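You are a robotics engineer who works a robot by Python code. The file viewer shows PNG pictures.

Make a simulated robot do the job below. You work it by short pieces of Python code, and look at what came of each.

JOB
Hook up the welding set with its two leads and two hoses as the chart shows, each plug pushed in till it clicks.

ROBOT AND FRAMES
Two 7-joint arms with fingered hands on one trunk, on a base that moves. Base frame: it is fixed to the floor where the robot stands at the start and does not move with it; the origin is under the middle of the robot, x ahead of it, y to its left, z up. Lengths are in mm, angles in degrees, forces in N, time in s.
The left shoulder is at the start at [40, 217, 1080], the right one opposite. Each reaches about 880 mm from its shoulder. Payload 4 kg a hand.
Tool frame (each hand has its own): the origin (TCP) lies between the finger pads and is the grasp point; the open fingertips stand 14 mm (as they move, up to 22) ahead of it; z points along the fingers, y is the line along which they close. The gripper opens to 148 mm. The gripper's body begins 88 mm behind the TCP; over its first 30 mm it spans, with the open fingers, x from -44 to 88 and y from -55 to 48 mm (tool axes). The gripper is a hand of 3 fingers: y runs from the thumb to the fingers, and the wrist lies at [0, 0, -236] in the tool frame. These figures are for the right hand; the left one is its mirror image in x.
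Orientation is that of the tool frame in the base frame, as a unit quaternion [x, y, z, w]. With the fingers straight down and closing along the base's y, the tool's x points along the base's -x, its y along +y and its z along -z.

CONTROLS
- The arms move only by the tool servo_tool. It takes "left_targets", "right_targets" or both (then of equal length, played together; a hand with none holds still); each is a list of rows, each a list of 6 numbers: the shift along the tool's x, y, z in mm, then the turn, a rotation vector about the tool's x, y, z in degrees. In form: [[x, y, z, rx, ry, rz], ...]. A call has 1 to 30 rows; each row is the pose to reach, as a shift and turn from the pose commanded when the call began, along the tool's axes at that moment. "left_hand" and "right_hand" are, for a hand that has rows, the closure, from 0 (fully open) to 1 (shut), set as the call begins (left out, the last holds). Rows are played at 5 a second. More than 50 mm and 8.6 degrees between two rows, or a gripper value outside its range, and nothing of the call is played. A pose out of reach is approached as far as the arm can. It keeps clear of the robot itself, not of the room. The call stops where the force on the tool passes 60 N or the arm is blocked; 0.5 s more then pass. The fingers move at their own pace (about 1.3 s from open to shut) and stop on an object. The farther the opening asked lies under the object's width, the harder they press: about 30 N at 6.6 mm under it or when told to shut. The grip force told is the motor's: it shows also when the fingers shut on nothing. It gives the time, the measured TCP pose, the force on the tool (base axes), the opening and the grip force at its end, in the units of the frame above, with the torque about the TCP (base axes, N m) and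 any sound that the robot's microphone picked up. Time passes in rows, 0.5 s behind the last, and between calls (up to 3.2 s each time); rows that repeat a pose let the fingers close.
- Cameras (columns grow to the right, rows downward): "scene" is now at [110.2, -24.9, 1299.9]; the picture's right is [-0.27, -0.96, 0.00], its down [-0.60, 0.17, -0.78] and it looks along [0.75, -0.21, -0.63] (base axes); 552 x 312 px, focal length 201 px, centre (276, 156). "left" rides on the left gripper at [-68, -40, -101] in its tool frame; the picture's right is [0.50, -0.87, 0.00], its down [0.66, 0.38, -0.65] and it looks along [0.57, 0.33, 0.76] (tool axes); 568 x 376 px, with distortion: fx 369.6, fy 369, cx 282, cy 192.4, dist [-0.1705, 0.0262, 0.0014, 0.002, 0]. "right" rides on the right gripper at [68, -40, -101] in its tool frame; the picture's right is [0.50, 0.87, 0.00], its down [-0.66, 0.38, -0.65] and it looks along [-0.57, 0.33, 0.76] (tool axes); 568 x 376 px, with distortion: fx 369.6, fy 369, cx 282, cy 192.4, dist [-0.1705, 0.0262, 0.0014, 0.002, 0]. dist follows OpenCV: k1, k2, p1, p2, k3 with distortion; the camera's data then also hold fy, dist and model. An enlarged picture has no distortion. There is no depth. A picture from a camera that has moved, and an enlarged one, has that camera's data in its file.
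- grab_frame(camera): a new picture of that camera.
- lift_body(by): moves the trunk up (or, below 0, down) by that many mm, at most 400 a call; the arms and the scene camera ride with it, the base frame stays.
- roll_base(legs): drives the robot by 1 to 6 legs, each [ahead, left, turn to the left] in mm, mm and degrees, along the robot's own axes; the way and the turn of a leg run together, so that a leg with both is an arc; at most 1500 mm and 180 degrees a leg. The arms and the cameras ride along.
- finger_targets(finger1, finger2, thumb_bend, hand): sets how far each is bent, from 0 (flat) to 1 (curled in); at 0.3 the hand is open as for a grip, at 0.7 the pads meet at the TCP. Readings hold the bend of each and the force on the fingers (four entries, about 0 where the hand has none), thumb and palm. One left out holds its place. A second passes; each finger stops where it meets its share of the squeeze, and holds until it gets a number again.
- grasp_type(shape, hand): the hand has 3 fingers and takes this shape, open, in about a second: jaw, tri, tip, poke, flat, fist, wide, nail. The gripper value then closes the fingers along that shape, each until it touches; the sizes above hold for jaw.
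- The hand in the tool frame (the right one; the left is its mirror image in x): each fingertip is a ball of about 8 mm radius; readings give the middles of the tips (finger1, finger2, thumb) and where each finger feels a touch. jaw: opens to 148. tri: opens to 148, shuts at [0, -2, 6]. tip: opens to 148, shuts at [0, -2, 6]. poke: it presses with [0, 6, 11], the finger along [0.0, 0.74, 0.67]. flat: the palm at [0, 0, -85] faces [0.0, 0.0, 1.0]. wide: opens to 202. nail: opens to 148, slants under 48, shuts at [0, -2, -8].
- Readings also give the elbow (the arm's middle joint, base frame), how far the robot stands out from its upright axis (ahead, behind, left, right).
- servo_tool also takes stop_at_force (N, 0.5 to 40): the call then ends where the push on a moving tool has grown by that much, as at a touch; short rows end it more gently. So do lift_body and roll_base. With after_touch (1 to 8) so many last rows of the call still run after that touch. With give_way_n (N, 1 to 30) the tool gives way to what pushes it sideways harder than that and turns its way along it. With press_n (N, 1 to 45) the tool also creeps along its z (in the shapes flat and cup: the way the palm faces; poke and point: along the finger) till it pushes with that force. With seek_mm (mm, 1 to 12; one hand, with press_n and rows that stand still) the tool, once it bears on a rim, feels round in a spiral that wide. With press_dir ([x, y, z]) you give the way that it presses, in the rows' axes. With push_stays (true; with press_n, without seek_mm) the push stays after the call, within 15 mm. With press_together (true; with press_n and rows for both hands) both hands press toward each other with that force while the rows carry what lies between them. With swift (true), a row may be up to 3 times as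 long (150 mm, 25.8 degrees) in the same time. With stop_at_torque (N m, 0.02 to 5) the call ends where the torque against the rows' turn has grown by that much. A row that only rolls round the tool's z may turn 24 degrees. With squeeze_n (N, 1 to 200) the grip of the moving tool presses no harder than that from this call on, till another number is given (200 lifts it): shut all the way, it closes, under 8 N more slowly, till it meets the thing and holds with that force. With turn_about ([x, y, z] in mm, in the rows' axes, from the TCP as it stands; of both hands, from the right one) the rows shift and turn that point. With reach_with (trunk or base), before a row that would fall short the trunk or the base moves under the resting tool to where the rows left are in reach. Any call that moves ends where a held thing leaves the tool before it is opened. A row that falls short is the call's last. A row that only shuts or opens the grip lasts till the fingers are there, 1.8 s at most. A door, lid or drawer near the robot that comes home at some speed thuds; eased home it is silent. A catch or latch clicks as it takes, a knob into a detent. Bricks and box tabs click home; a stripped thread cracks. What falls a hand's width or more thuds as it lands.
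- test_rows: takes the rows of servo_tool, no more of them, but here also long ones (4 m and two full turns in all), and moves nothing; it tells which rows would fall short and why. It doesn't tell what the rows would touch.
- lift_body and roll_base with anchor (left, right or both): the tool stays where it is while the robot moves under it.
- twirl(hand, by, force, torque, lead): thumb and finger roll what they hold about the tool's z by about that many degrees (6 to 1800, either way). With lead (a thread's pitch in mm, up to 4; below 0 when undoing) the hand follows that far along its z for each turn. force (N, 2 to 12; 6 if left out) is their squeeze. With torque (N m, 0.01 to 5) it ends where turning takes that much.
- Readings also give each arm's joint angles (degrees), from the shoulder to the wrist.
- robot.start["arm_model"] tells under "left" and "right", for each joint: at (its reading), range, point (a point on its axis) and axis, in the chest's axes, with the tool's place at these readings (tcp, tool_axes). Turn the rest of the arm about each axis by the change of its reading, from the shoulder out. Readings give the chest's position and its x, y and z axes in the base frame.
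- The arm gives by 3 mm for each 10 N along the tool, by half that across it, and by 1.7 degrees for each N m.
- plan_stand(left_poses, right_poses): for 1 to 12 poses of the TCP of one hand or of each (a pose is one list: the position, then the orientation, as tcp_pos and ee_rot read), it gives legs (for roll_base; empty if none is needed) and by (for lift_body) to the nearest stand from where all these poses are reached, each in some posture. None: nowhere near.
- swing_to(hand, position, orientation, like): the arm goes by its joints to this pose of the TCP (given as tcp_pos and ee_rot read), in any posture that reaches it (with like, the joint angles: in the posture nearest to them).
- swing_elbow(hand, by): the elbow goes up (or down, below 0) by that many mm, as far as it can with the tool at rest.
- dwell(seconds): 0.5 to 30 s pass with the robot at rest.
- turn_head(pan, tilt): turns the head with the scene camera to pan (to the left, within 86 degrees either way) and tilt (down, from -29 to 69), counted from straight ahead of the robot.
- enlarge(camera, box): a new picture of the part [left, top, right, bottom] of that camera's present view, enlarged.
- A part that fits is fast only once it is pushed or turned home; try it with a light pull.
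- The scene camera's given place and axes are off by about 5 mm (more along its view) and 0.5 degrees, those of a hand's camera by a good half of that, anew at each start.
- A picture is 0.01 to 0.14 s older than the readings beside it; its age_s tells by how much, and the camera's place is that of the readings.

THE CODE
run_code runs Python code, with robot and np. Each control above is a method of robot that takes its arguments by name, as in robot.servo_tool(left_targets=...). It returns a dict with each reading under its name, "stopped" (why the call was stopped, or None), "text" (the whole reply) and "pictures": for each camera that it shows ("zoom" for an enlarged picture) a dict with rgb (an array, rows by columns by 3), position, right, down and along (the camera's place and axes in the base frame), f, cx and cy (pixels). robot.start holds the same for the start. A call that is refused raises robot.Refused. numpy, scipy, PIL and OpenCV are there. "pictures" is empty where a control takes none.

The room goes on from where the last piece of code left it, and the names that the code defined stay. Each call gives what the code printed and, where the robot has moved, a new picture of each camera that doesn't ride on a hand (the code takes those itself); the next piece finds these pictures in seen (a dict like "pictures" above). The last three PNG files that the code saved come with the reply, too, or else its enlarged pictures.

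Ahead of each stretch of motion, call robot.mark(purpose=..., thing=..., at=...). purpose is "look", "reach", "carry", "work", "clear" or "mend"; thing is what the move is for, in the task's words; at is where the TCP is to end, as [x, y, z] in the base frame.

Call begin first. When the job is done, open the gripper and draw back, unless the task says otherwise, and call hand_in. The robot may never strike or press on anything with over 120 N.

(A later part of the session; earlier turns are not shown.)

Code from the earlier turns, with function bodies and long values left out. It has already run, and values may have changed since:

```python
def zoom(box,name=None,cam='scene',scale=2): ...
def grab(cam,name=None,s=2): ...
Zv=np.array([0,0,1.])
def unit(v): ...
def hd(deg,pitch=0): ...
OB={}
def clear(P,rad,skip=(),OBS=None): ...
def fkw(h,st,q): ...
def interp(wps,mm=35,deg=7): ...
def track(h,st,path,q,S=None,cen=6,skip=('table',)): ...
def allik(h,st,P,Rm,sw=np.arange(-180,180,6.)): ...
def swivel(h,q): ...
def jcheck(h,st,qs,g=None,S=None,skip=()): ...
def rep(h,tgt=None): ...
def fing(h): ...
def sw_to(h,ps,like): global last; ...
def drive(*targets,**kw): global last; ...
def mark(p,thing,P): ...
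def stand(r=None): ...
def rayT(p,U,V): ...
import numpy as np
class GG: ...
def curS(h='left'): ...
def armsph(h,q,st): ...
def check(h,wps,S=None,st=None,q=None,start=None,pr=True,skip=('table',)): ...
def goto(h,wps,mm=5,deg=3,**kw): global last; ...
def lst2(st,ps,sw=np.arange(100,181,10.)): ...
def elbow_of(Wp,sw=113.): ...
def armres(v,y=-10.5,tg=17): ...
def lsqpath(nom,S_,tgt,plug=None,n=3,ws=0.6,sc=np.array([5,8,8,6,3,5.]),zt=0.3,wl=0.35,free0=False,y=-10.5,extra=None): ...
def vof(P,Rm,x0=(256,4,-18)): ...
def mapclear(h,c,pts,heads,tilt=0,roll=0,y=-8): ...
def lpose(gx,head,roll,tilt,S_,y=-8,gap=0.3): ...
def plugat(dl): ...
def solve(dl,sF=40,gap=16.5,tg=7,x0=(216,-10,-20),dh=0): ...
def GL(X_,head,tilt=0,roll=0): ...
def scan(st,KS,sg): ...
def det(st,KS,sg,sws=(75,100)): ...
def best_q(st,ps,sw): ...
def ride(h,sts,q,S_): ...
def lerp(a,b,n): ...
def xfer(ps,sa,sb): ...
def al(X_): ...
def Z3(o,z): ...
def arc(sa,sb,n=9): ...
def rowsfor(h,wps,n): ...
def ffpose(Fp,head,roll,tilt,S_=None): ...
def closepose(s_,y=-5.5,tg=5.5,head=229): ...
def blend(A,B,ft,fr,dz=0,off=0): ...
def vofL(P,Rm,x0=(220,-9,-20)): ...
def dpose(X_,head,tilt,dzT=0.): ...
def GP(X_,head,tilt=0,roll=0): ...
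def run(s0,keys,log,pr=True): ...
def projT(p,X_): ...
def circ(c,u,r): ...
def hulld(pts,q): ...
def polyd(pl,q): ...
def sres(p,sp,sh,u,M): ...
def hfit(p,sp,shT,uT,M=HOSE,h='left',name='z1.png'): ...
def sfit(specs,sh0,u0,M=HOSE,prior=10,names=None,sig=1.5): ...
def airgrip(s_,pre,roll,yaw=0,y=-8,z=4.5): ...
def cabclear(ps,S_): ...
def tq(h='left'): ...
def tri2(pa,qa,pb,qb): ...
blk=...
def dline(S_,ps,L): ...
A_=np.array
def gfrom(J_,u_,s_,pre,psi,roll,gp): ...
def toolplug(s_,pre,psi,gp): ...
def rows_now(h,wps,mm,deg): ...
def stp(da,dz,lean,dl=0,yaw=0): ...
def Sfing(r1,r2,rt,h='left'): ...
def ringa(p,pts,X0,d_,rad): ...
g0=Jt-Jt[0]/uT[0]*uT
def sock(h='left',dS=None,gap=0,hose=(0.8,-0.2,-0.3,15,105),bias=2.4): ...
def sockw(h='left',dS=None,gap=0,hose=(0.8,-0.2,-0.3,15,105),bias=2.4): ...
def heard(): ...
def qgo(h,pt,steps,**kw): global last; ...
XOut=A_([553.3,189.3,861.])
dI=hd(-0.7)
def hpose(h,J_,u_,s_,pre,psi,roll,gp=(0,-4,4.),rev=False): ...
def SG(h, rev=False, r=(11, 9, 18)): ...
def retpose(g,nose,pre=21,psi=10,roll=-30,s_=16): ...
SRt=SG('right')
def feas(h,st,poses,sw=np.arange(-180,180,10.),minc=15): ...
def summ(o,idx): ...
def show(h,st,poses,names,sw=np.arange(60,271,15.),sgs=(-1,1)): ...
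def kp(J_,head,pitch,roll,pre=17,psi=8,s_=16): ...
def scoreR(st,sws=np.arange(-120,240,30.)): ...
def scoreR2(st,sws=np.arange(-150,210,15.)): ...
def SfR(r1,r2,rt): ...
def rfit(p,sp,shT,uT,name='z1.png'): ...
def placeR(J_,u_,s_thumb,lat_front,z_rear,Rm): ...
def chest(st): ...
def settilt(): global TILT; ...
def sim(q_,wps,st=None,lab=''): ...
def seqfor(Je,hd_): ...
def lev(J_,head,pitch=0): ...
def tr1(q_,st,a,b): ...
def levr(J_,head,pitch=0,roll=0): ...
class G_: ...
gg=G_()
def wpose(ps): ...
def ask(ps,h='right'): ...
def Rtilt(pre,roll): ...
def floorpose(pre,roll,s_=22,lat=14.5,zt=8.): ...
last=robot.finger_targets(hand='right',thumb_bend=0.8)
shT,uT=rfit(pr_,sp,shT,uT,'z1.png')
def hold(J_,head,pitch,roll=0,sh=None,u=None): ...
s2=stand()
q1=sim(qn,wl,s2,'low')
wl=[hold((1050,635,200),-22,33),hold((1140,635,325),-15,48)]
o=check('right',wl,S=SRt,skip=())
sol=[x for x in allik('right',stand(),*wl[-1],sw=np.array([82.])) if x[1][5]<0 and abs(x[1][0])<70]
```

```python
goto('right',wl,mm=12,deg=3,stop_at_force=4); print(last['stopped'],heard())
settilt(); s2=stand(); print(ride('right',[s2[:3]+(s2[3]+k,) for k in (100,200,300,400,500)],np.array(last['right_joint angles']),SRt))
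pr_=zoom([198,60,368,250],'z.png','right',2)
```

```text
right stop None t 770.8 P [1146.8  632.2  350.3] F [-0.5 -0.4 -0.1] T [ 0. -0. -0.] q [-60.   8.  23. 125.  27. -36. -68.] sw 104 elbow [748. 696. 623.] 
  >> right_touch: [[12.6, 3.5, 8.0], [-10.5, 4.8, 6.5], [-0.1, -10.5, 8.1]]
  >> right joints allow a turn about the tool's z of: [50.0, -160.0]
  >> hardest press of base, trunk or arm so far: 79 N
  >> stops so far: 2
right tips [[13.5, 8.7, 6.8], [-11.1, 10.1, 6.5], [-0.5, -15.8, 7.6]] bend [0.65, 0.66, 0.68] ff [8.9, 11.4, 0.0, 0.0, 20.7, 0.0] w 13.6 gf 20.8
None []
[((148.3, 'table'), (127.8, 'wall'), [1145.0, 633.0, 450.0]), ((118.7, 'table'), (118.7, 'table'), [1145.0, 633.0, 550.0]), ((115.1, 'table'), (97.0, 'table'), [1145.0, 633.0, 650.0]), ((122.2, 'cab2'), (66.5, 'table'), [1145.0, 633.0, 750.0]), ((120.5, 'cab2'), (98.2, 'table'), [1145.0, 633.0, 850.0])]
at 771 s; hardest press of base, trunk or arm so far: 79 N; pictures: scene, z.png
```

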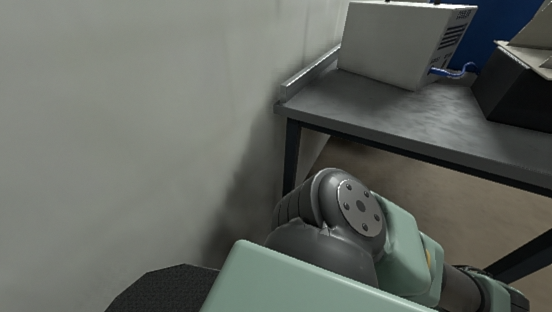

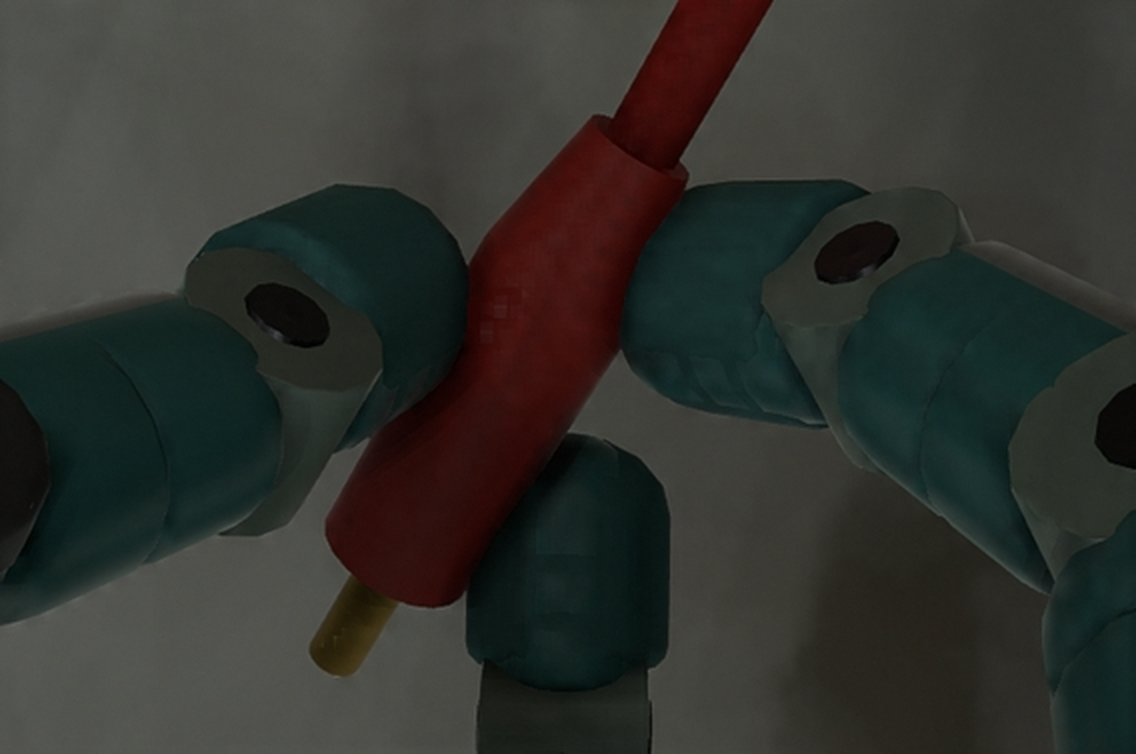

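```python
rl=ride('left',[(s2[0]+k*0.008,s2[1]+k*0.038,s2[2],s2[3]+k) for k in (100,200,300,400,500)],np.array(last['left_joint angles']),curS('left')); print(rl)
if min(min(x[0][0],x[1][0]) for x in rl)>30:
    last=robot.lift_body(by=400,stop_at_force=5); rep('right'); fing('right')
    if not last['stopped']:
        last=robot.lift_body(by=last['trunk travel left (down, up)'][1]-3,stop_at_force=5); rep('right'); fing('right')
pr_=zoom([198,60,368,250],'z.png','right',2); pl_=grab('left','l.png',2)
```

```text
[((84.1, 'cab'), (84.2, 'cab'), [1065.0, 1630.0, 572.0]), ((83.1, 'cab'), (64.8, 'cab'), [1066.0, 1633.0, 672.0]), ((82.3, 'cab'), (50.5, 'cab'), [1066.0, 1637.0, 772.0]), ((81.5, 'cab'), (49.7, 'cab'), [1067.0, 1641.0, 872.0]), ((80.7, 'cab'), (48.9, 'cab'), [1068.0, 1645.0, 972.0])]
right stop None t 796.3 P [1148.5  633.4  750.2] F [-0.1 -0.8 -0.4] T [-0. -0. -0.] q [-60.  11.  24. 125.  28. -35. -66.] sw 103 elbow [ 755.  675. 1026.] 
  >> right_touch: [[12.9, 4.0, 8.3], [-10.8, 4.9, 6.7], [0.2, -10.3, 7.9]]
  >> hardest press of base, trunk or arm so far: 79 N
  >> stops so far: 2
right tips [[15.7, 8.6, 7.8], [-11.1, 10.1, 6.5], [-0.5, -15.8, 7.6]] bend [0.64, 0.66, 0.68] ff [8.3, 11.9, 0.0, 0.0, 20.6, 0.0] w 13.7 gf 20.5
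right stop None t 803.6 P [1147.9  634.4  851.8] F [ 0.8 -0.8 -0.4] T [ 0. -0. -0.] q [-60.  11.  25. 124.  29. -35. -67.] sw 103 elbow [ 754.  673. 1128.] 
  >> right_touch: [[12.8, 4.1, 8.4], [-10.6, 4.5, 7.5], [0.5, -10.6, 7.9]]
  >> hardest press of base, trunk or arm so far: 79 N
  >> stops so far: 2
right tips [[15.7, 8.6, 7.8], [-11.1, 10.1, 6.5], [-0.5, -15.8, 7.6]] bend [0.64, 0.66, 0.68] ff [8.6, 11.6, 0.0, 0.0, 20.7, 0.1] w 13.7 gf 20.5
at 804 s; hardest press of base, trunk or arm so far: 79 N; pictures: scene, z.png, l.png
```

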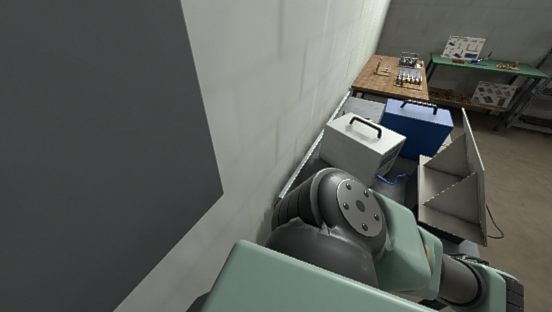

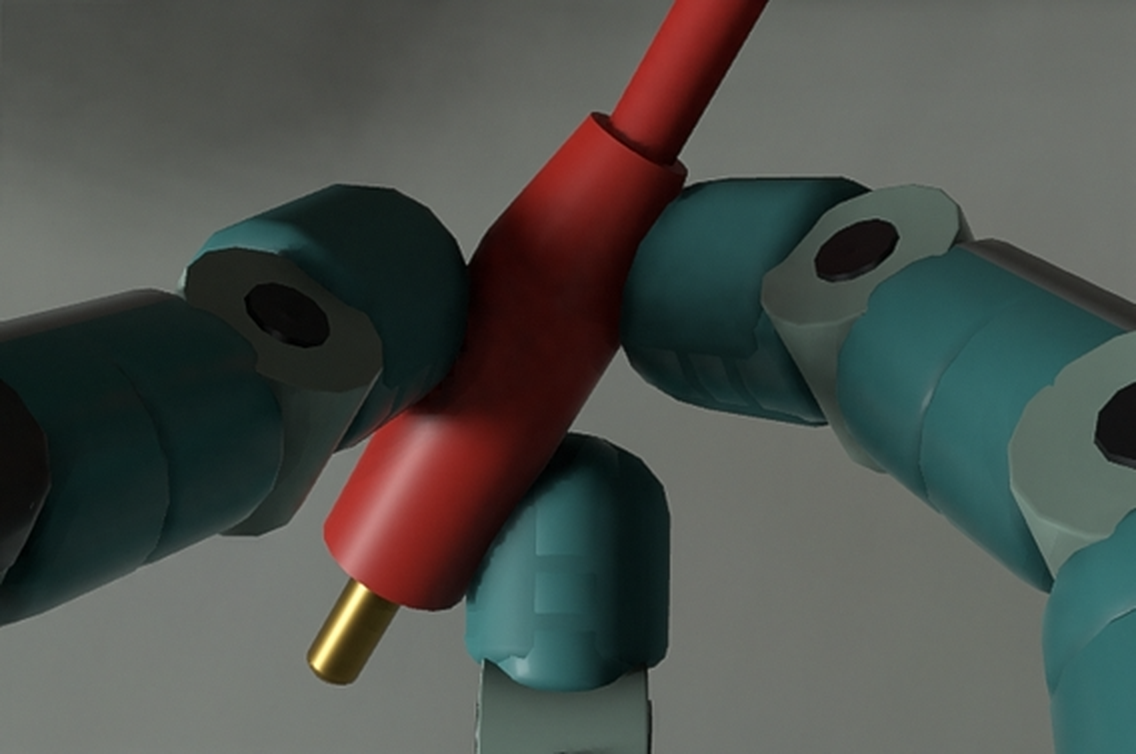

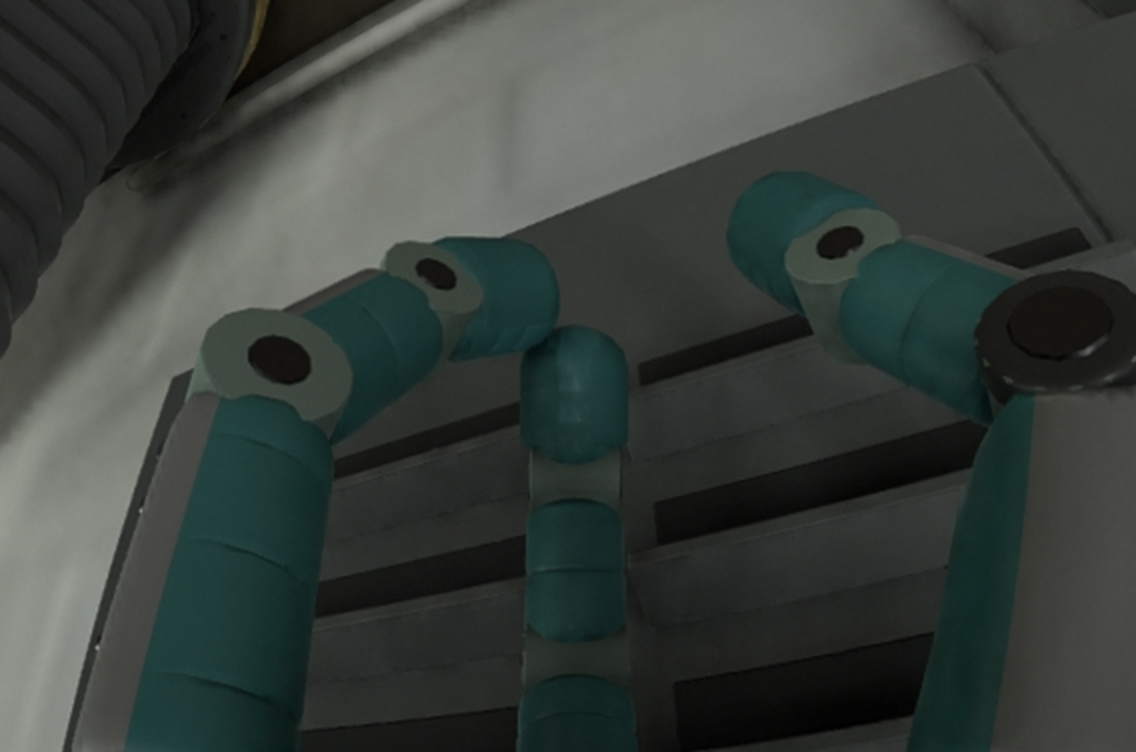

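```python
print(np.round(blk)); print({k:(OB[k][1].round(0),OB[k][3].round(0)) for k in ('torch','chartbase','board','ribL','ribR')})
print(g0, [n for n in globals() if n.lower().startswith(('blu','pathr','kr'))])
print(last['left_joint angles'])
TILT=np.eye(3)
JO=XOut-48*dI
def outpose(g,pre=19,psi=8,roll=0,yaw=0): 
    u_=hd(-0.7+yaw); return hpose('left',XOut-(48+g)*dI,u_,17.5,pre,psi,roll)
SL=curS('left')
for st in [(150,500,-45,1200),(150,700,-60,1200),(200,650,-75,1200),(100,400,-30,1200),(80,250,-15,1200),(200,750,-80,1150),(200,650,-45,1150)]:
    r=feas('left',st,[outpose(5)],sw=np.arange(-180,180,15.))[0]
    print(st,[(k[0],v[2].round(0).astype(int).tolist(),int(v[0]),int(v[1])) for k,v in sorted(r.items(),key=lambda kv:-kv[1][0])[:4]])
settilt()
```

```text
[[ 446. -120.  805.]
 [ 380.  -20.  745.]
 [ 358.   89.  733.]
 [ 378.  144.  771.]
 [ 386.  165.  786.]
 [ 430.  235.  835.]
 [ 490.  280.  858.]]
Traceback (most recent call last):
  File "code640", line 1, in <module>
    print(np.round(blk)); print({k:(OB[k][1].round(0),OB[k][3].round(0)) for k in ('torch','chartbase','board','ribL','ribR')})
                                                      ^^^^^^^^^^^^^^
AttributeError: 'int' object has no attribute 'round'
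at 804 s; hardest press of base, trunk or arm so far: 79 N; pictures: none, as the robot has not moved
```

```python
for k in ('torch','chartbase','board','ribL','ribR'): print(k,[np.round(x,2).tolist() if not isinstance(x,str) else x for x in OB[k]])
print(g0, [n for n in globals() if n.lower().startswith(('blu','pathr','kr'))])
print(last['left_joint angles'])
TILT=np.eye(3)
JO=XOut-48*dI
def outpose(g,pre=19,psi=8,roll=0,yaw=0): 
    u_=hd(-0.7+yaw); return hpose('left',XOut-(48+g)*dI,u_,17.5,pre,psi,roll)
SL=curS('left')
for st in [(150,500,-45,1200),(150,700,-60,1200),(200,650,-75,1200),(100,400,-30,1200),(80,250,-15,1200),(200,750,-80,1150),(200,650,-45,1150)]:
    r=feas('left',st,[outpose(5)],sw=np.arange(-180,180,15.))[0]
    print(st,[(k[0],v[2].round(0).astype(int).tolist(),int(v[0]),int(v[1])) for k,v in sorted(r.items(),key=lambda kv:-kv[1][0])[:4]])
settilt()
```

```text
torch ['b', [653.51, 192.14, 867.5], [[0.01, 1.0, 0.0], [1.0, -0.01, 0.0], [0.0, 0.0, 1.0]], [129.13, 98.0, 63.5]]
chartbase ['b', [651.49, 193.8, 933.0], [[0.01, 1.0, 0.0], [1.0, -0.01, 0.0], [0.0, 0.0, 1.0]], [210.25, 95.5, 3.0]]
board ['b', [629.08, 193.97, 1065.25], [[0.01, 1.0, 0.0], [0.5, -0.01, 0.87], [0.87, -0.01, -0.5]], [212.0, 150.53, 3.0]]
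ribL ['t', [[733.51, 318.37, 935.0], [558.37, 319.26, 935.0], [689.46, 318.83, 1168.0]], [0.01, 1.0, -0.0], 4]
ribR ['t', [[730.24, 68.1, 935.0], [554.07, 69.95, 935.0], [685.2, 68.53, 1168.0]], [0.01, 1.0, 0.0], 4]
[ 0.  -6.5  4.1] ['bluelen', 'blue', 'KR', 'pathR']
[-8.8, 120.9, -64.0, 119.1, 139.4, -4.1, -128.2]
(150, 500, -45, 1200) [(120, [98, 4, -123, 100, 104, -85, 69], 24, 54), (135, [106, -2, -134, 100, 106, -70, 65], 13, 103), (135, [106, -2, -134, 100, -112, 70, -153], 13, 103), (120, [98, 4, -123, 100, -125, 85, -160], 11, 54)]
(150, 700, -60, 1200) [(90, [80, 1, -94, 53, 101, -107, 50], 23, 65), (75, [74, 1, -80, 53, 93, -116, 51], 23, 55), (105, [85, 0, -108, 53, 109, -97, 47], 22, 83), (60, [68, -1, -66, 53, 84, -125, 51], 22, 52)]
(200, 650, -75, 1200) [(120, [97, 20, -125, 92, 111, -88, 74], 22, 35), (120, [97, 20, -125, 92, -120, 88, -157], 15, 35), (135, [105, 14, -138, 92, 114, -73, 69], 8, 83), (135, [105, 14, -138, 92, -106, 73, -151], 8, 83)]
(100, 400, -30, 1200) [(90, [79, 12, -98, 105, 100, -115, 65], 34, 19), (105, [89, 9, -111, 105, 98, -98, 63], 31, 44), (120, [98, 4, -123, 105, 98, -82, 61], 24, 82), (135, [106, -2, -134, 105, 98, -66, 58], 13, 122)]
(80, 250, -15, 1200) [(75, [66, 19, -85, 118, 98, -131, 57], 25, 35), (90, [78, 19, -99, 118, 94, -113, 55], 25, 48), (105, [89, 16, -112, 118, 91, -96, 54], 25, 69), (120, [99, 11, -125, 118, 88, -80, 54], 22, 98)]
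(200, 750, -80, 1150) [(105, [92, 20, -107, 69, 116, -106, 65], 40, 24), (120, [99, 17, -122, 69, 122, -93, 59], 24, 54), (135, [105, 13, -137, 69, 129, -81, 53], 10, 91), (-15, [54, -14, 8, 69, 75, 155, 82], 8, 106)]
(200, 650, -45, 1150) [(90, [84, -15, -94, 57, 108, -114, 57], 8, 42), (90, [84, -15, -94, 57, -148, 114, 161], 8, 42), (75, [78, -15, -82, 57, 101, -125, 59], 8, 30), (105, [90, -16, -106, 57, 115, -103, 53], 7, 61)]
at 804 s; hardest press of base, trunk or arm so far: 79 N; pictures: none, as the robot has not moved
```

```python
TILT=np.eye(3)
def lst(h,st,ps,sw=np.arange(-180,180,15.),mm=12,mc=40,f=lambda q:True):
    for s,q_,m in allik(h,st,*ps,sw=sw):
        if m<mm or not f(q_): continue
        S_,W=armsph(h,q_,st); c=clear(S_[:,:3],S_[:,3])
        if c[0]>mc: print('    ',int(s),q_.round(0).astype(int).tolist(),'m',int(m),'c',int(c[0]),c[1])
for st in [(50,300,-25,1250),(0,200,-10,1250),(100,500,-50,1250),(100,600,-70,1250),(0,300,-30,1150)]:
    print(st); lst('left',st,outpose(5),sw=np.arange(90,271,15.))
settilt()
```

```text
(50, 300, -25, 1250)
     90 [73, 23, -100, 110, 86, -107, 52] m 34 c 60 board
     105 [84, 20, -114, 110, 85, -92, 53] m 32 c 77 board
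     120 [93, 15, -128, 110, 84, -78, 55] m 19 c 103 board
(0, 200, -10, 1250)
     90 [73, 22, -98, 103, 82, -97, 27] m 41 c 123 board
     105 [84, 20, -113, 103, 82, -83, 29] m 33 c 122 board
     120 [93, 15, -127, 103, 82, -69, 31] m 20 c 122 board
(100, 500, -50, 1250)
     105 [84, 18, -112, 97, 95, -96, 66] m 34 c 42 board
     120 [92, 13, -126, 97, 96, -81, 65] m 20 c 78 board
(100, 600, -70, 1250)
     120 [92, 28, -126, 92, 99, -81, 65] m 20 c 76 board
(0, 300, -30, 1150)
     90 [83, 33, -92, 113, 101, -114, 49] m 31 c 61 board
     105 [95, 31, -109, 113, 99, -96, 46] m 31 c 87 board
     120 [106, 26, -125, 113, 97, -79, 44] m 21 c 121 board
at 804 s; hardest press of base, trunk or arm so far: 79 N; pictures: none, as the robot has not moved
```

```python
TILT=np.eye(3)
S2=(200,1000,-90,1290)
def rb(x,y,z,st=None):
    st=st or S2; return A_([st[0],st[1],st[3]])+hd(st[2])*x+hd(st[2]+90)*y+Zv*z
def frame(h,G,u_,zdir,pre=16.5,psi=6,s_=None):
    "hand pose with the grip point G, plug direction u_, and the hand coming along zdir"
    sx=1 if h=='left' else -1; p_,q_=np.radians(pre),np.radians(psi)
    ut=np.array([sx*np.cos(p_)*np.cos(q_),-np.cos(p_)*np.sin(q_),np.sin(p_)])
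    zt=unit(A_([0,0,1.])-ut*ut[2]); zw=unit(zdir-u_*(u_@zdir)); Rm=np.c_[u_,np.cross(zw,u_),zw]@np.c_[ut,np.cross(zt,ut),zt].T
    return G-Rm@A_([0,-4,4.]),Rm
H=lambda az,el=0,st=None: hd((st or S2)[2]+az,el)
sw_=np.arange(-180,180,20.)
print('right A (nose up, high)'); RA=frame('right',rb(580,-120,380),H(0,80),H(0),-6,0); lst('right',S2,RA,sw=sw_,mm=20)
print('left A (nose down, low)'); LA=frame('left',rb(560,-120,-400),-Zv,H(-30)); lst('left',S2,LA,sw=sw_,mm=20)
print('left C (nose up, high)'); LC=frame('left',rb(580,100,380),H(0,80),H(0)); lst('left',S2,LC,sw=sw_,mm=20)
print('right C (nose down, low)'); RC=frame('right',rb(560,100,-400),-Zv,H(30)); lst('right',S2,RC,sw=sw_,mm=20)
settilt()
```

```text
right A (nose up, high)
     60 [123, 12, -45, 74, 89, -131, -3] m 32 c 774 table
     80 [132, 18, -64, 74, 95, -115, -4] m 38 c 774 table
     100 [142, 21, -85, 74, 102, -98, -6] m 27 c 774 table
     100 [142, 21, -85, 74, -139, 98, 114] m 25 c 774 table
left A (nose down, low)
     20 [18, 2, -49, 87, -14, -36, 133] m 24 c 268 table
     40 [29, 8, -66, 87, 138, 44, -43] m 26 c 236 table
     60 [40, 11, -84, 87, 134, 54, -26] m 30 c 219 table
     80 [52, 10, -103, 87, 132, 63, -12] m 31 c 228 table
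     100 [63, 6, -120, 87, -6, -72, -139] m 26 c 242 board
     100 [63, 6, -120, 87, 134, 72, 1] m 26 c 242 board
left C (nose up, high)
     40 [103, 3, -27, 96, 50, -125, -24] m 26 c 339 board
     40 [103, 3, -27, 96, 142, 125, 68] m 21 c 339 board
     60 [110, 14, -44, 96, 60, -119, -11] m 36 c 334 board
     80 [121, 21, -62, 96, 67, -109, -2] m 44 c 366 board
     100 [135, 25, -83, 96, 70, -95, 5] m 35 c 424 board
     120 [149, 24, -104, 96, 72, -80, 11] m 21 c 496 board
right C (nose down, low)
     20 [17, 4, -47, 89, -11, -35, 129] m 26 c 319 table
     40 [27, 11, -64, 89, 140, 42, -45] m 23 c 319 table
     60 [39, 14, -82, 89, 134, 52, -27] m 29 c 319 table
     80 [51, 14, -101, 89, 132, 62, -12] m 32 c 319 table
     100 [63, 10, -120, 89, -8, -71, -140] m 27 c 319 table
     100 [63, 10, -120, 89, 132, 71, 1] m 27 c 319 table
at 804 s; hardest press of base, trunk or arm so far: 79 N; pictures: none, as the robot has not moved
```

```python
TILT=np.eye(3); qn=np.array(last['right_joint angles']); S1=(380,1090,8,1337)
def holdR(st,x,y,z,az,el,roll=0):
    return hold(rb(x,y,z,st),st[2]+az,el,roll)
for s_ in (60,80):
    tg=holdR(S1,580,-120,330,0,75)
    qa=[x[1] for x in allik('right',S1,*tg,sw=np.array([float(s_)])) if x[1][5]<0 and x[2]>15 and abs(x[1][6])<60][0]; print(qa.round(0))
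    ca,ch,pl=jcheck('right',S1,np.linspace(qn,qa,11),g=gg,S=SRt); print(ca,ch); print(pl.round(0).astype(int).tolist())
settilt(); print(stand(),last['trunk travel left (down, up)'])
```

```text
[ 122.   13.  -46.   74.   97. -137.   -0.]
(222.8, 'cab2', 12, 7) (107.8, 'cab2', 14, 7)
[[593, 674, 847, 342, 47], [699, 747, 815, 326, 44], [814, 833, 827, 319, 38], [919, 919, 880, 320, 34], [1004, 997, 967, 325, 34], [1061, 1059, 1075, 331, 37], [1094, 1100, 1195, 339, 42], [1103, 1119, 1320, 346, 50], [1089, 1116, 1450, 354, 58], [1052, 1094, 1583, 1, 66], [984, 1054, 1713, 8, 75]]
[ 131.   19.  -65.   74.  102. -119.   -3.]
(231.1, 'cab2', 12, 6) (123.1, 'cab2', 14, 7)
[[593, 674, 847, 342, 47], [711, 765, 820, 325, 44], [832, 867, 843, 318, 39], [934, 966, 910, 320, 36], [1008, 1051, 1005, 327, 36], [1054, 1115, 1113, 335, 40], [1077, 1153, 1225, 345, 47], [1084, 1165, 1339, 354, 53], [1075, 1151, 1459, 2, 60], [1045, 1112, 1586, 8, 67], [984, 1054, 1713, 8, 75]]
(np.float64(950.383322622197), np.float64(1060.9334106157169), np.float64(8.006060997216503), np.float64(1336.2)) [-502.0, 3.0]
at 804 s; hardest press of base, trunk or arm so far: 79 N; pictures: none, as the robot has not moved
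```

```python
TILT=np.eye(3)
wA=[holdR(S1,400,-350,-410,-15,60),holdR(S1,540,-260,-220,-8,70),holdR(S1,590,-180,50,-3,76),holdR(S1,580,-120,330,0,80)]
qA=sim(qn,wA,S1,'rows'); print(swivel('right',qA))
o=track('right',S1,interp([fkw('right',S1,qn)]+wA,12,4),qn,S=SRt,skip=(),cen=0); print(o['arm'],o['hand'])
settilt(); s0=stand()
for st in arc(s0,(S1[0],S1[1]+30,8,s0[3]),5):
    print(np.round(st),ride('right',[st],qn,SRt),ride('left',[st],np.array(last['left_joint angles']),curS('left')))
```

```text
rows
    [-17, 10, 12, 135, 25, -79, -57] m7 e0 c258 j6min36
    [20, 1, 2, 137, 33, -115, -51] m4 e0 c297 j6min80
    [66, -20, 7, 124, 41, -155, -44] m3 e0 c373 j6min117
    [109, -17, 6, 81, 46, -155, -30] m3 e10 c360 j6min154
-0.8399659711547816
(258.9, 'table', 12, 0) (135.0, 'table', 18, 0)
[ 950. 1061.    8. 1336.] [((122.0, 'cab2'), (101.5, 'table'), [1145.0, 634.0, 854.0])] [((84.8, 'cab'), (51.6, 'cab'), [1066.0, 1627.0, 976.0])]
[ 808. 1076.    8. 1336.] [((240.5, 'table'), (112.3, 'table'), [1002.0, 649.0, 854.0])] [((227.4, 'cab'), (194.2, 'cab'), [923.0, 1642.0, 976.0])]
[ 665. 1090.    8. 1336.] [((249.8, 'table'), (123.9, 'table'), [859.0, 664.0, 854.0])] [((370.0, 'cab'), (336.8, 'cab'), [781.0, 1657.0, 976.0])]
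[ 523. 1105.    8. 1336.] [((259.6, 'table'), (136.1, 'table'), [717.0, 678.0, 854.0])] [((512.6, 'cab'), (479.4, 'cab'), [638.0, 1672.0, 976.0])]
[ 380. 1120.    8. 1336.] [((277.0, 'table'), (148.7, 'table'), [574.0, 693.0, 854.0])] [((655.2, 'cab'), (621.9, 'cab'), [495.0, 1686.0, 976.0])]
at 804 s; hardest press of base, trunk or arm so far: 79 N; pictures: none, as the robot has not moved
```

```python
TILT=np.eye(3)
tgA=holdR(S1,580,-120,330,0,78); qA=[x[1] for x in allik('right',S1,*tgA,sw=np.array([75.])) if x[1][5]<0 and x[2]>15 and abs(x[1][6])<60][0]; print(qA.round(0))
for xyz,az,el in (((560,-300,-300),-25,66),((600,-260,-250),-20,68)):
  tg=holdR(S1,*xyz,az,el)
  for s,q_,m in allik('right',S1,*tg,sw=np.arange(20,121,20.)):
    if m>12 and q_[5]<0 and abs(q_[6])<100:
        ca,ch,pl=jcheck('right',S1,np.r_[np.linspace(qn,q_,6),np.linspace(q_,qA,6)[1:]],g=gg,S=SRt); print(xyz,s,q_.round(0).astype(int).tolist(),int(m),ca[0],ch[0]); print('     ',pl[:,2:].round(0).astype(int).tolist())
settilt()
```

```text
[ 128.   19.  -60.   78.   98. -123.   -1.]
(560, -300, -300) 20.0 [18, 15, -14, 122, 17, -108, -22] 21 255.5 103.8
      [[847, 342, 47], [829, 339, 46], [846, 339, 47], [895, 340, 51], [975, 342, 57], [1081, 343, 66], [1191, 342, 68], [1320, 350, 71], [1454, 3, 74], [1587, 12, 76], [1714, 8, 78]]
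(560, -300, -300) 40.0 [24, 29, -29, 122, 27, -115, 0] 21 249.3 101.3
      [[847, 342, 47], [827, 336, 44], [846, 336, 43], [896, 338, 47], [974, 341, 54], [1081, 343, 66], [1175, 344, 67], [1298, 348, 68], [1437, 355, 71], [1579, 3, 74], [1714, 8, 78]]
(560, -300, -300) 60.0 [35, 41, -49, 122, 36, -119, 21] 21 221.2 99.3
      [[847, 342, 47], [827, 333, 42], [851, 334, 40], [902, 338, 42], [976, 341, 51], [1081, 343, 66], [1175, 344, 67], [1296, 345, 68], [1435, 349, 70], [1580, 356, 74], [1714, 8, 78]]
(560, -300, -300) 80.0 [54, 48, -75, 122, 44, -118, 40] 21 196.8 102.5
      [[847, 342, 47], [831, 329, 40], [868, 333, 36], [915, 340, 39], [978, 344, 49], [1081, 343, 66], [1187, 344, 69], [1314, 344, 70], [1452, 346, 72], [1589, 352, 75], [1714, 8, 78]]
(560, -300, -300) 100.0 [77, 48, -105, 122, 49, -114, 57] 21 214.3 104.5
      [[847, 342, 47], [842, 325, 37], [896, 334, 31], [932, 344, 35], [977, 348, 46], [1081, 343, 66], [1206, 346, 72], [1342, 346, 75], [1477, 346, 76], [1603, 351, 77], [1714, 8, 78]]
(560, -300, -300) 120.0 [95, 41, -131, 122, 52, -107, 72] 15 255.5 107.8
      [[847, 342, 47], [856, 322, 34], [930, 335, 26], [947, 349, 29], [963, 352, 42], [1081, 343, 66], [1216, 347, 74], [1359, 348, 79], [1494, 347, 79], [1613, 352, 78], [1714, 8, 78]]
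(600, -260, -250) 20.0 [27, 13, -18, 120, 21, -112, -23] 24 255.5 105.6
      [[847, 342, 47], [827, 337, 46], [849, 337, 47], [910, 340, 51], [1006, 343, 58], [1131, 348, 68], [1241, 351, 71], [1360, 1, 74], [1481, 12, 75], [1600, 17, 76], [1714, 8, 78]]
(600, -260, -250) 40.0 [34, 26, -33, 120, 32, -117, -2] 24 254.8 101.3
      [[847, 342, 47], [826, 334, 44], [852, 335, 43], [915, 338, 47], [1008, 343, 55], [1131, 348, 68], [1227, 351, 69], [1341, 356, 71], [1467, 2, 73], [1594, 7, 75], [1714, 8, 78]]
(600, -260, -250) 60.0 [46, 37, -53, 120, 41, -119, 18] 24 244.4 100.5
      [[847, 342, 47], [828, 331, 42], [863, 333, 40], [926, 338, 43], [1012, 344, 53], [1131, 348, 68], [1227, 350, 69], [1342, 352, 70], [1467, 355, 72], [1595, 360, 75], [1714, 8, 78]]
(600, -260, -250) 80.0 [64, 44, -78, 120, 48, -117, 36] 24 225.7 101.8
      [[847, 342, 47], [835, 328, 40], [885, 332, 36], [944, 341, 40], [1018, 346, 51], [1131, 348, 68], [1239, 349, 71], [1359, 350, 72], [1483, 351, 74], [1604, 355, 76], [1714, 8, 78]]
(600, -260, -250) 100.0 [84, 43, -105, 120, 52, -110, 51] 24 247.5 104.7
      [[847, 342, 47], [848, 324, 38], [917, 333, 32], [966, 345, 37], [1017, 351, 48], [1131, 348, 68], [1255, 350, 73], [1382, 350, 76], [1505, 350, 77], [1617, 354, 77], [1714, 8, 78]]
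(600, -260, -250) 120.0 [102, 36, -130, 120, 54, -102, 65] 17 255.5 109.3
      [[847, 342, 47], [863, 320, 34], [955, 334, 27], [984, 350, 32], [1004, 356, 45], [1131, 348, 68], [1264, 351, 76], [1397, 351, 80], [1520, 350, 80], [1626, 354, 79], [1714, 8, 78]]
at 804 s; hardest press of base, trunk or arm so far: 79 N; pictures: none, as the robot has not moved
```

```python
mark('mend','red hose (carry it into free space)',(980,930,1130))
drive((300,1110,8.0)); print(last['stopped']); fing('right')
last=robot.turn_head(pan=-12,tilt=45)
settilt(); S1=stand(); qn=np.array(last['right_joint angles'])
tg=holdR(S1,600,-260,-250,-20,68)
qm=[x[1] for x in allik('right',S1,*tg,sw=np.array([28.])) if x[1][5]<0 and x[2]>12 and abs(x[1][6])<100][0]
ca,ch,pl=jcheck('right',S1,np.linspace(qn,qm,8),g=gg,S=SRt); print(qm.round(0),ca,ch,pl.round(0).astype(int).tolist())
ps_=grab('scene','s.png',2)
```

```text
stand [ 299.8 1115.5    8.3 1331.4] None chest [ 303.8 1116.  1331.4] [0.0054, 0.006, 1.0] []
None
right tips [[15.7, 8.6, 7.8], [-11.1, 10.1, 6.5], [-0.5, -15.8, 7.6]] bend [0.64, 0.66, 0.68] ff [8.0, 11.6, 0.2, 0.0, 20.4, 0.0] w 13.7 gf 20.5
[  29.   19.  -23.  120.   25. -114.  -14.] (306.4, 'table', 6, 5) (189.7, 'table', 18, 0) [[505, 729, 859, 345, 48], [581, 782, 839, 339, 47], [658, 833, 841, 337, 46], [732, 877, 864, 337, 47], [800, 911, 905, 339, 50], [861, 933, 963, 341, 54], [911, 943, 1036, 345, 60], [948, 942, 1125, 348, 68]]
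at 810 s; hardest press of base, trunk or arm so far: 79 N; pictures: scene, s.png
```

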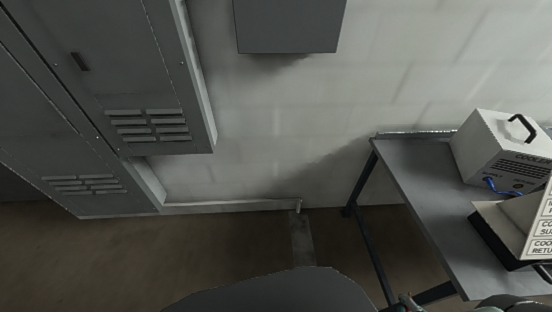

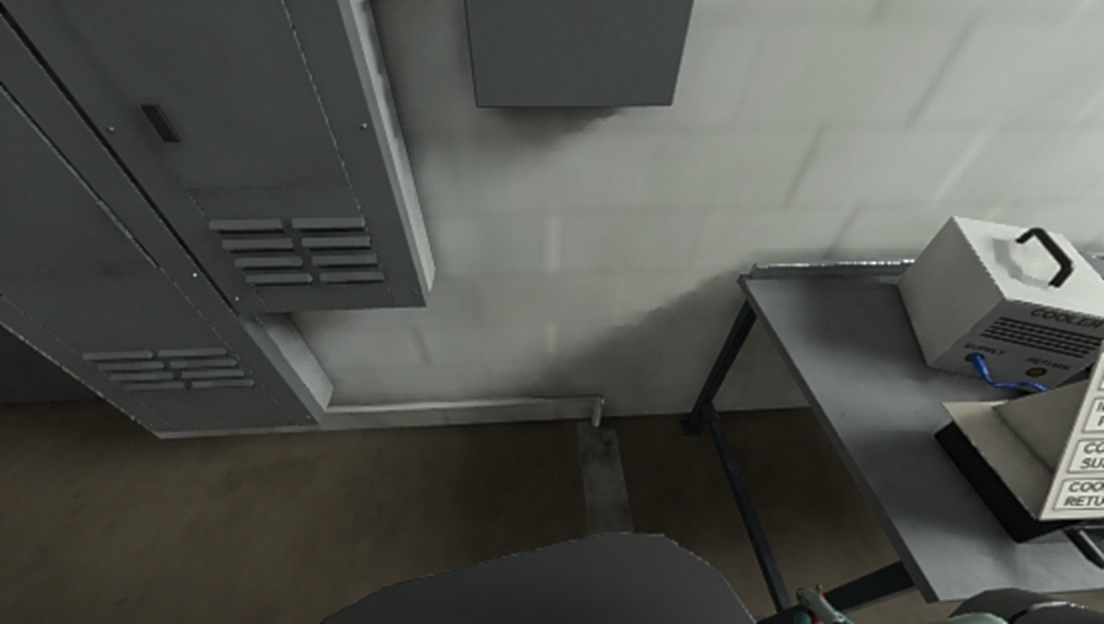

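```python
sw_to('right',tg,qm); fing('right'); print(heard())
ps_=grab('scene','s.png',2); pr_=zoom([198,60,368,250],'z.png','right',2)
```

```text
right stop None t 814.9 P [ 929.3  946.1 1108.3] F [-0.4  0.7 -1.6] T [-0. -0.  0.] q [  45.   37.  -51.  122.   42. -121.   18.] sw 58 elbow [ 625.  734. 1130.] err [-0.2 -0.5  0.6] 0.15
  >> right_touch: [[14.1, 2.9, 8.9], [-10.8, 4.7, 7.2], [0.1, -10.9, 8.9]]
  >> hardest press of base, trunk or arm so far: 79 N
  >> stops so far: 2
right tips [[14.3, 8.1, 6.5], [-11.1, 10.1, 6.5], [0.3, -14.9, 8.8]] bend [0.64, 0.66, 0.68] ff [7.5, 11.2, 0.0, 0.1, 19.5, 0.0] w 12.9 gf 19.3
[]
at 815 s; hardest press of base, trunk or arm so far: 79 N; pictures: scene, s.png, z.png
```

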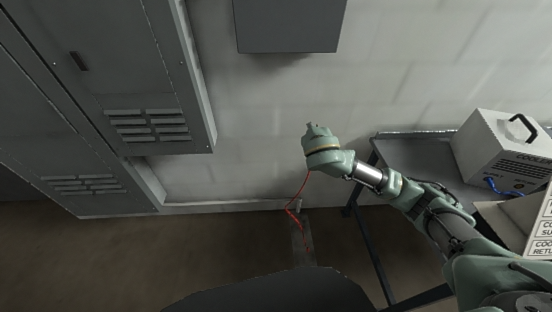

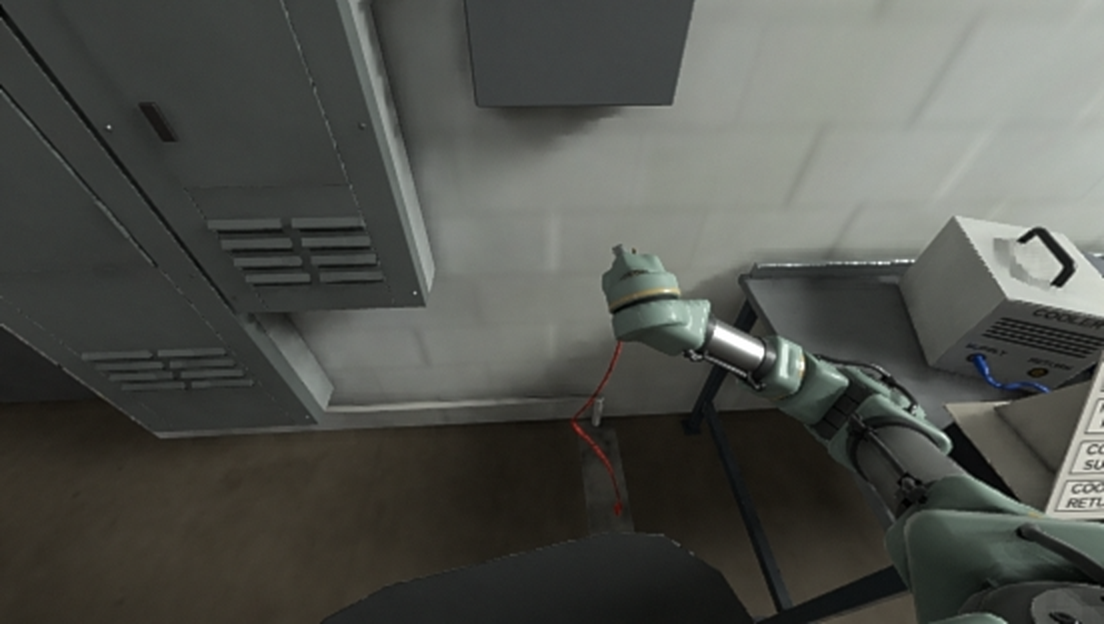

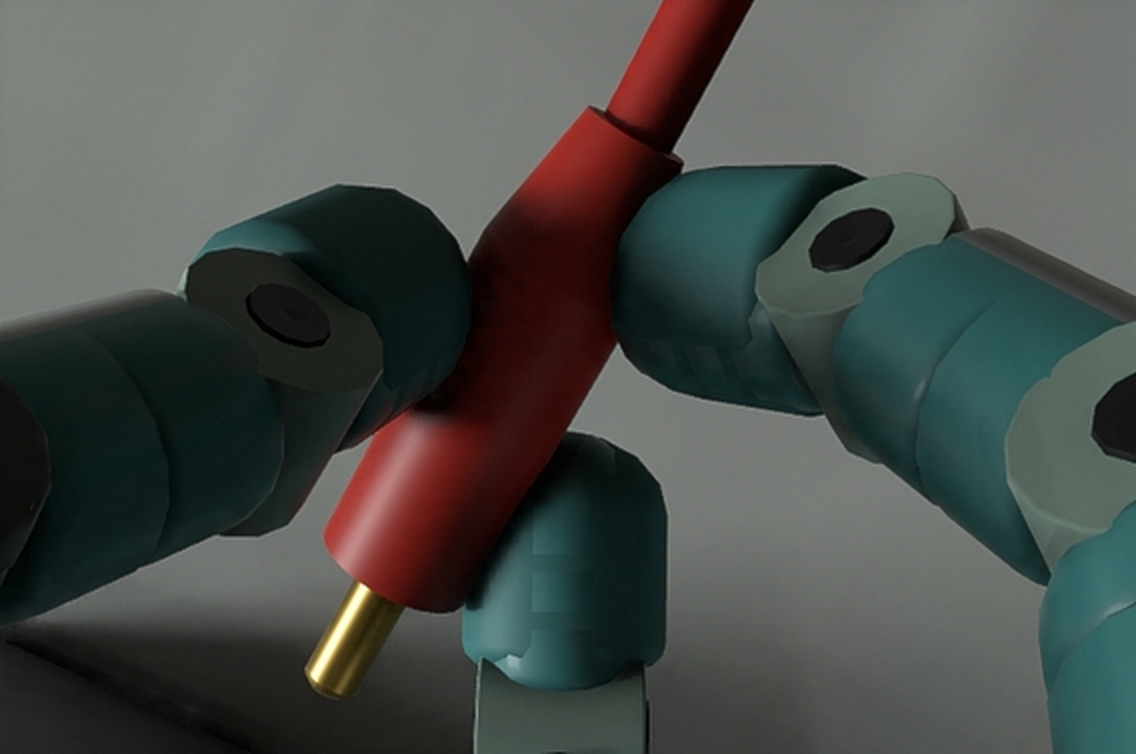

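```python
sp=dict(body=[(482,238),(340,503),(615,345),(555,455)],pin=[(354,583),(308,665),(402,607),(354,690)],rear=[(591,107),(682,160)])
a_,b_=rfit(pr_,sp,shT,uT,'z1.png'); shT,uT=a_,b_; gg.sh,gg.u=shT,uT
last=robot.dwell(seconds=1.5); tq('right'); fing('right'); print([l for l in last['text'].split('\n') if 'touch' in l])
pz=zoom([240,165,400,275],'z.png','scene',2)
```

```text
res px [0, -1, 0, 4, -1, 1, -2, -1, 0, 0] sd [1.0, 0.1, 0.2, 0.5, 1.4]
sh [ 947.7  942.3 1126. ] (350.6, 79.2) J [ 938.9  943.7 1078.9] | tool: s 21.3 y -1.5 z 16.0 yaw 1.3 prelean -17.8
F [-0. -0. -1.] M about grip: roll 2 nose-up -6 yaw -11
right tips [[14.3, 8.1, 6.5], [-11.1, 10.1, 6.5], [0.3, -14.9, 8.8]] bend [0.64, 0.66, 0.68] ff [7.5, 11.1, 0.0, 0.0, 19.4, 0.1] w 12.9 gf 19.2
['right_touch: [[14.4, 3.0, 9.6], [-11.5, 5.4, 7.1], [0.3, -11.4, 9.7]]']
at 820 s; hardest press of base, trunk or arm so far: 79 N; pictures: scene, z1.png, z.png
```

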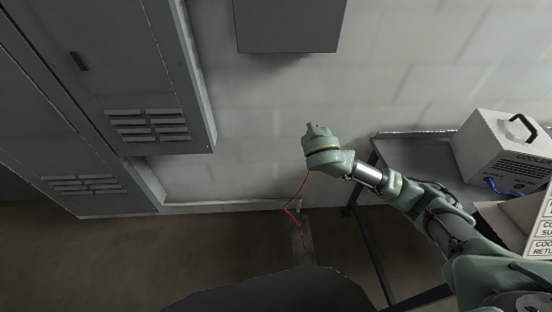

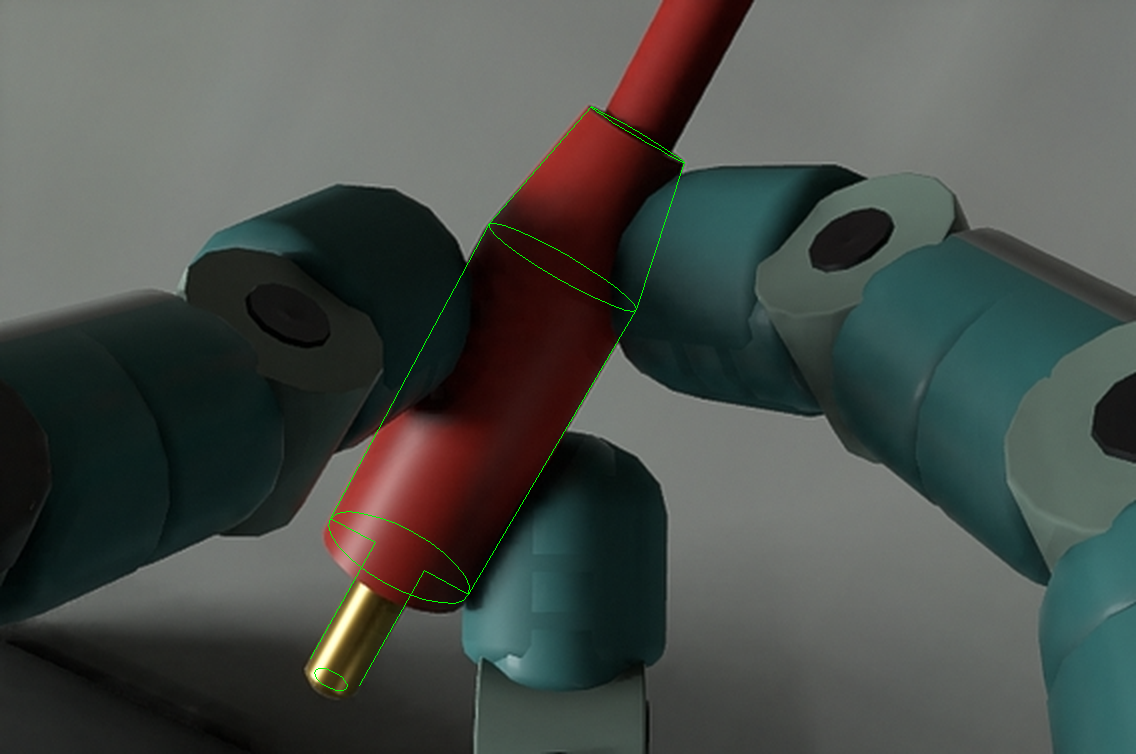

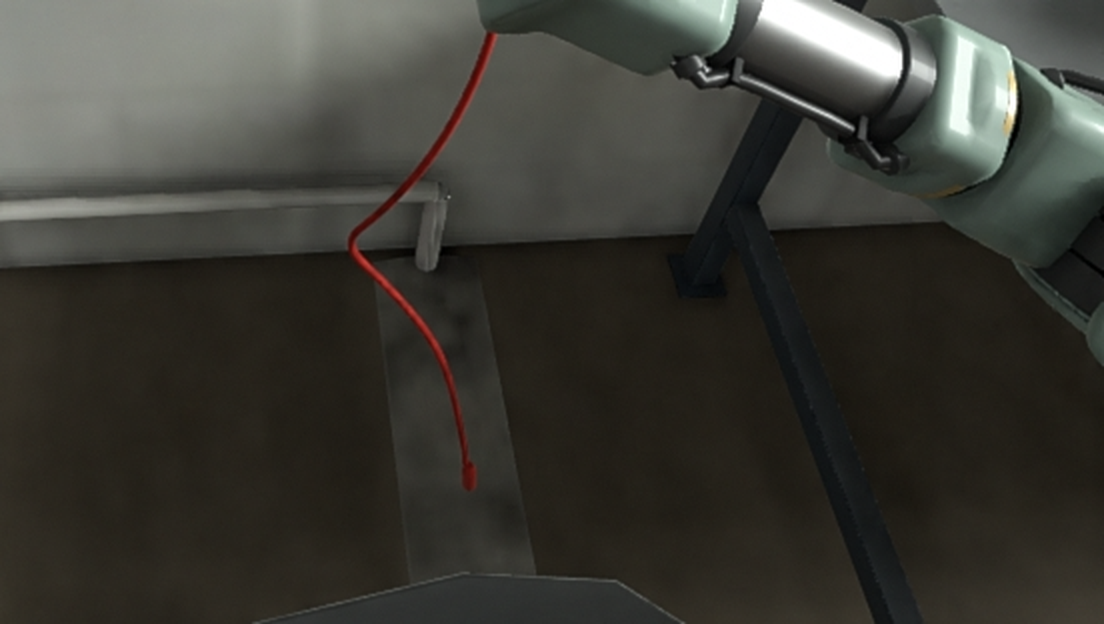

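```python
o_,dv=rayT(pz,469,465); print([(o_+dv*(a-o_[0])/dv[0]).round(0) for a in (880,910,940,970)])
settilt(); S1=stand(); qn=np.array(last['right_joint angles']); ql=np.array(last['left_joint angles'])
tgA=holdR(S1,590,-110,400,-5,84)
for s,q_,m in allik('right',S1,*tgA,sw=np.arange(50,101,10.)):
    if q_[5]<0 and m>15 and abs(q_[6])<70:
        ca,ch,pl=jcheck('right',S1,np.linspace(qn,q_,7),g=gg,S=SRt); print(s,q_.round(0),int(m),ca[0],ch[0],pl.round(0).astype(int).tolist())
S2=S1
LA=frame('left',rb(590,-110,-400),-Zv,H(-30)); lst('left',S1,LA,sw=np.arange(60,141,10.),mm=10,f=lambda q:q[5]<0)
LA=frame('left',rb(590,-110,-400),-Zv,H(-10)); print(); lst('left',S1,LA,sw=np.arange(60,141,10.),mm=10,f=lambda q:q[5]<0)
```

```text
[array([880., 890., 256.]), array([910., 876., 173.]), array([940., 861.,  90.]), array([970., 847.,   7.])]
50.0 [ 134.   -2.  -34.   40.   74. -131.  -19.] 21 276.0 135.4 [[945, 941, 1130, 350, 79], [1017, 950, 1232, 349, 82], [1059, 965, 1347, 339, 83], [1069, 986, 1469, 330, 83], [1045, 1015, 1587, 328, 83], [990, 1051, 1693, 337, 83], [908, 1091, 1779, 3, 84]]
60.0 [ 136.    1.  -43.   40.   82. -127.  -18.] 23 276.0 134.9 [[945, 941, 1130, 350, 79], [1016, 957, 1222, 354, 81], [1059, 976, 1332, 352, 81], [1070, 1000, 1452, 348, 82], [1047, 1028, 1573, 347, 82], [992, 1059, 1685, 350, 83], [908, 1091, 1779, 3, 84]]
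70.0 [ 138.    3.  -53.   40.   89. -123.  -18.] 25 276.0 135.3 [[945, 941, 1130, 350, 79], [1014, 963, 1213, 358, 80], [1058, 987, 1318, 1, 80], [1071, 1014, 1436, 1, 80], [1049, 1040, 1559, 1, 80], [994, 1067, 1676, 2, 82], [908, 1091, 1779, 3, 84]]
80.0 [ 140.    4.  -63.   40.   96. -119.  -18.] 27 276.0 136.6 [[945, 941, 1130, 350, 79], [1012, 970, 1205, 2, 78], [1056, 999, 1303, 8, 78], [1070, 1027, 1419, 11, 77], [1050, 1052, 1543, 11, 78], [996, 1074, 1667, 10, 80], [908, 1091, 1779, 3, 84]]
90.0 [ 143.    5.  -72.   40.  103. -114.  -19.] 26 276.0 139.1 [[945, 941, 1130, 350, 79], [1010, 978, 1196, 5, 77], [1053, 1012, 1288, 13, 75], [1068, 1041, 1401, 17, 75], [1051, 1064, 1527, 19, 76], [997, 1080, 1656, 16, 79], [908, 1091, 1779, 3, 84]]
100.0 [ 146.    6.  -82.   40.  109. -108.  -20.] 23 276.0 142.7 [[945, 941, 1130, 350, 79], [1008, 986, 1188, 8, 76], [1050, 1024, 1273, 17, 73], [1066, 1054, 1383, 22, 72], [1050, 1074, 1509, 24, 73], [999, 1086, 1644, 21, 77], [908, 1091, 1779, 3, 84]]
     80 [53, 11, -100, 82, -16, -56, -161] m 11 c 465 cab
     90 [58, 10, -109, 82, -13, -60, -151] m 20 c 456 cab
     100 [64, 7, -118, 82, -10, -64, -142] m 29 c 444 cab
     110 [69, 4, -126, 82, -6, -68, -132] m 20 c 434 cab
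     120 [73, 1, -135, 82, -2, -72, -123] m 12 c 425 cab

     60 [43, 1, -88, 77, -10, -79, -161] m 11 c 508 cab
     70 [49, 1, -97, 77, -3, -83, -153] m 19 c 493 cab
     80 [54, 0, -105, 77, 3, -87, -145] m 23 c 478 cab
     90 [59, -2, -113, 77, 10, -90, -137] m 21 c 464 cab
     100 [64, -4, -122, 77, 16, -92, -129] m 18 c 453 cab
     110 [68, -7, -130, 77, 22, -94, -121] m 15 c 446 cab
at 820 s; hardest press of base, trunk or arm so far: 79 N; pictures: none, as the robot has not moved
```

```python
tgA=holdR(S1,585,-70,375,-3,84)
qA=[x[1] for x in allik('right',S1,*tgA,sw=np.array([68.])) if x[1][5]<0 and x[2]>15 and abs(x[1][6])<70][0]
ca,ch,pl=jcheck('right',S1,np.linspace(qn,qA,7),g=gg,S=SRt); print(qA.round(0),ca[0],ch[0],pl.round(0).astype(int).tolist())
mark('mend','red hose (hold it up for the left hand)',tgA[0])
if ch[0]>60: sw_to('right',tgA,qA); fing('right')
pr_=zoom([198,60,368,250],'z.png','right',2); ps_=grab('scene','s.png',2)
```

```text
[ 133.    1.  -48.   50.   90. -131.   -8.] 276.0 150.0 [[945, 941, 1130, 350, 79], [1008, 966, 1215, 350, 80], [1046, 994, 1318, 348, 80], [1056, 1026, 1432, 346, 81], [1033, 1061, 1549, 346, 81], [979, 1096, 1659, 351, 82], [897, 1131, 1754, 5, 84]]
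right stop None t 825.1 P [ 880.8 1130.  1735.2] F [ 0.1 -0.1 -1.1] T [0. 0. 0.] q [ 134.    2.  -51.   51.   93. -130.   -7.] sw 72 elbow [ 617.  942. 1600.] err [ 1.1 -0.2  0.9] 0.29
  >> right_touch: [[14.4, 3.4, 9.9], [-12.0, 5.4, 6.7], [-0.3, -10.8, 7.9]]
  >> hardest press of base, trunk or arm so far: 79 N
  >> stops so far: 2
right tips [[14.3, 8.1, 6.5], [-11.1, 10.1, 6.5], [0.3, -14.9, 8.8]] bend [0.64, 0.66, 0.68] ff [7.4, 11.1, 0.0, 0.0, 19.2, 0.1] w 12.9 gf 18.8
at 826 s; hardest press of base, trunk or arm so far: 79 N; pictures: scene, z.png, s.png
```

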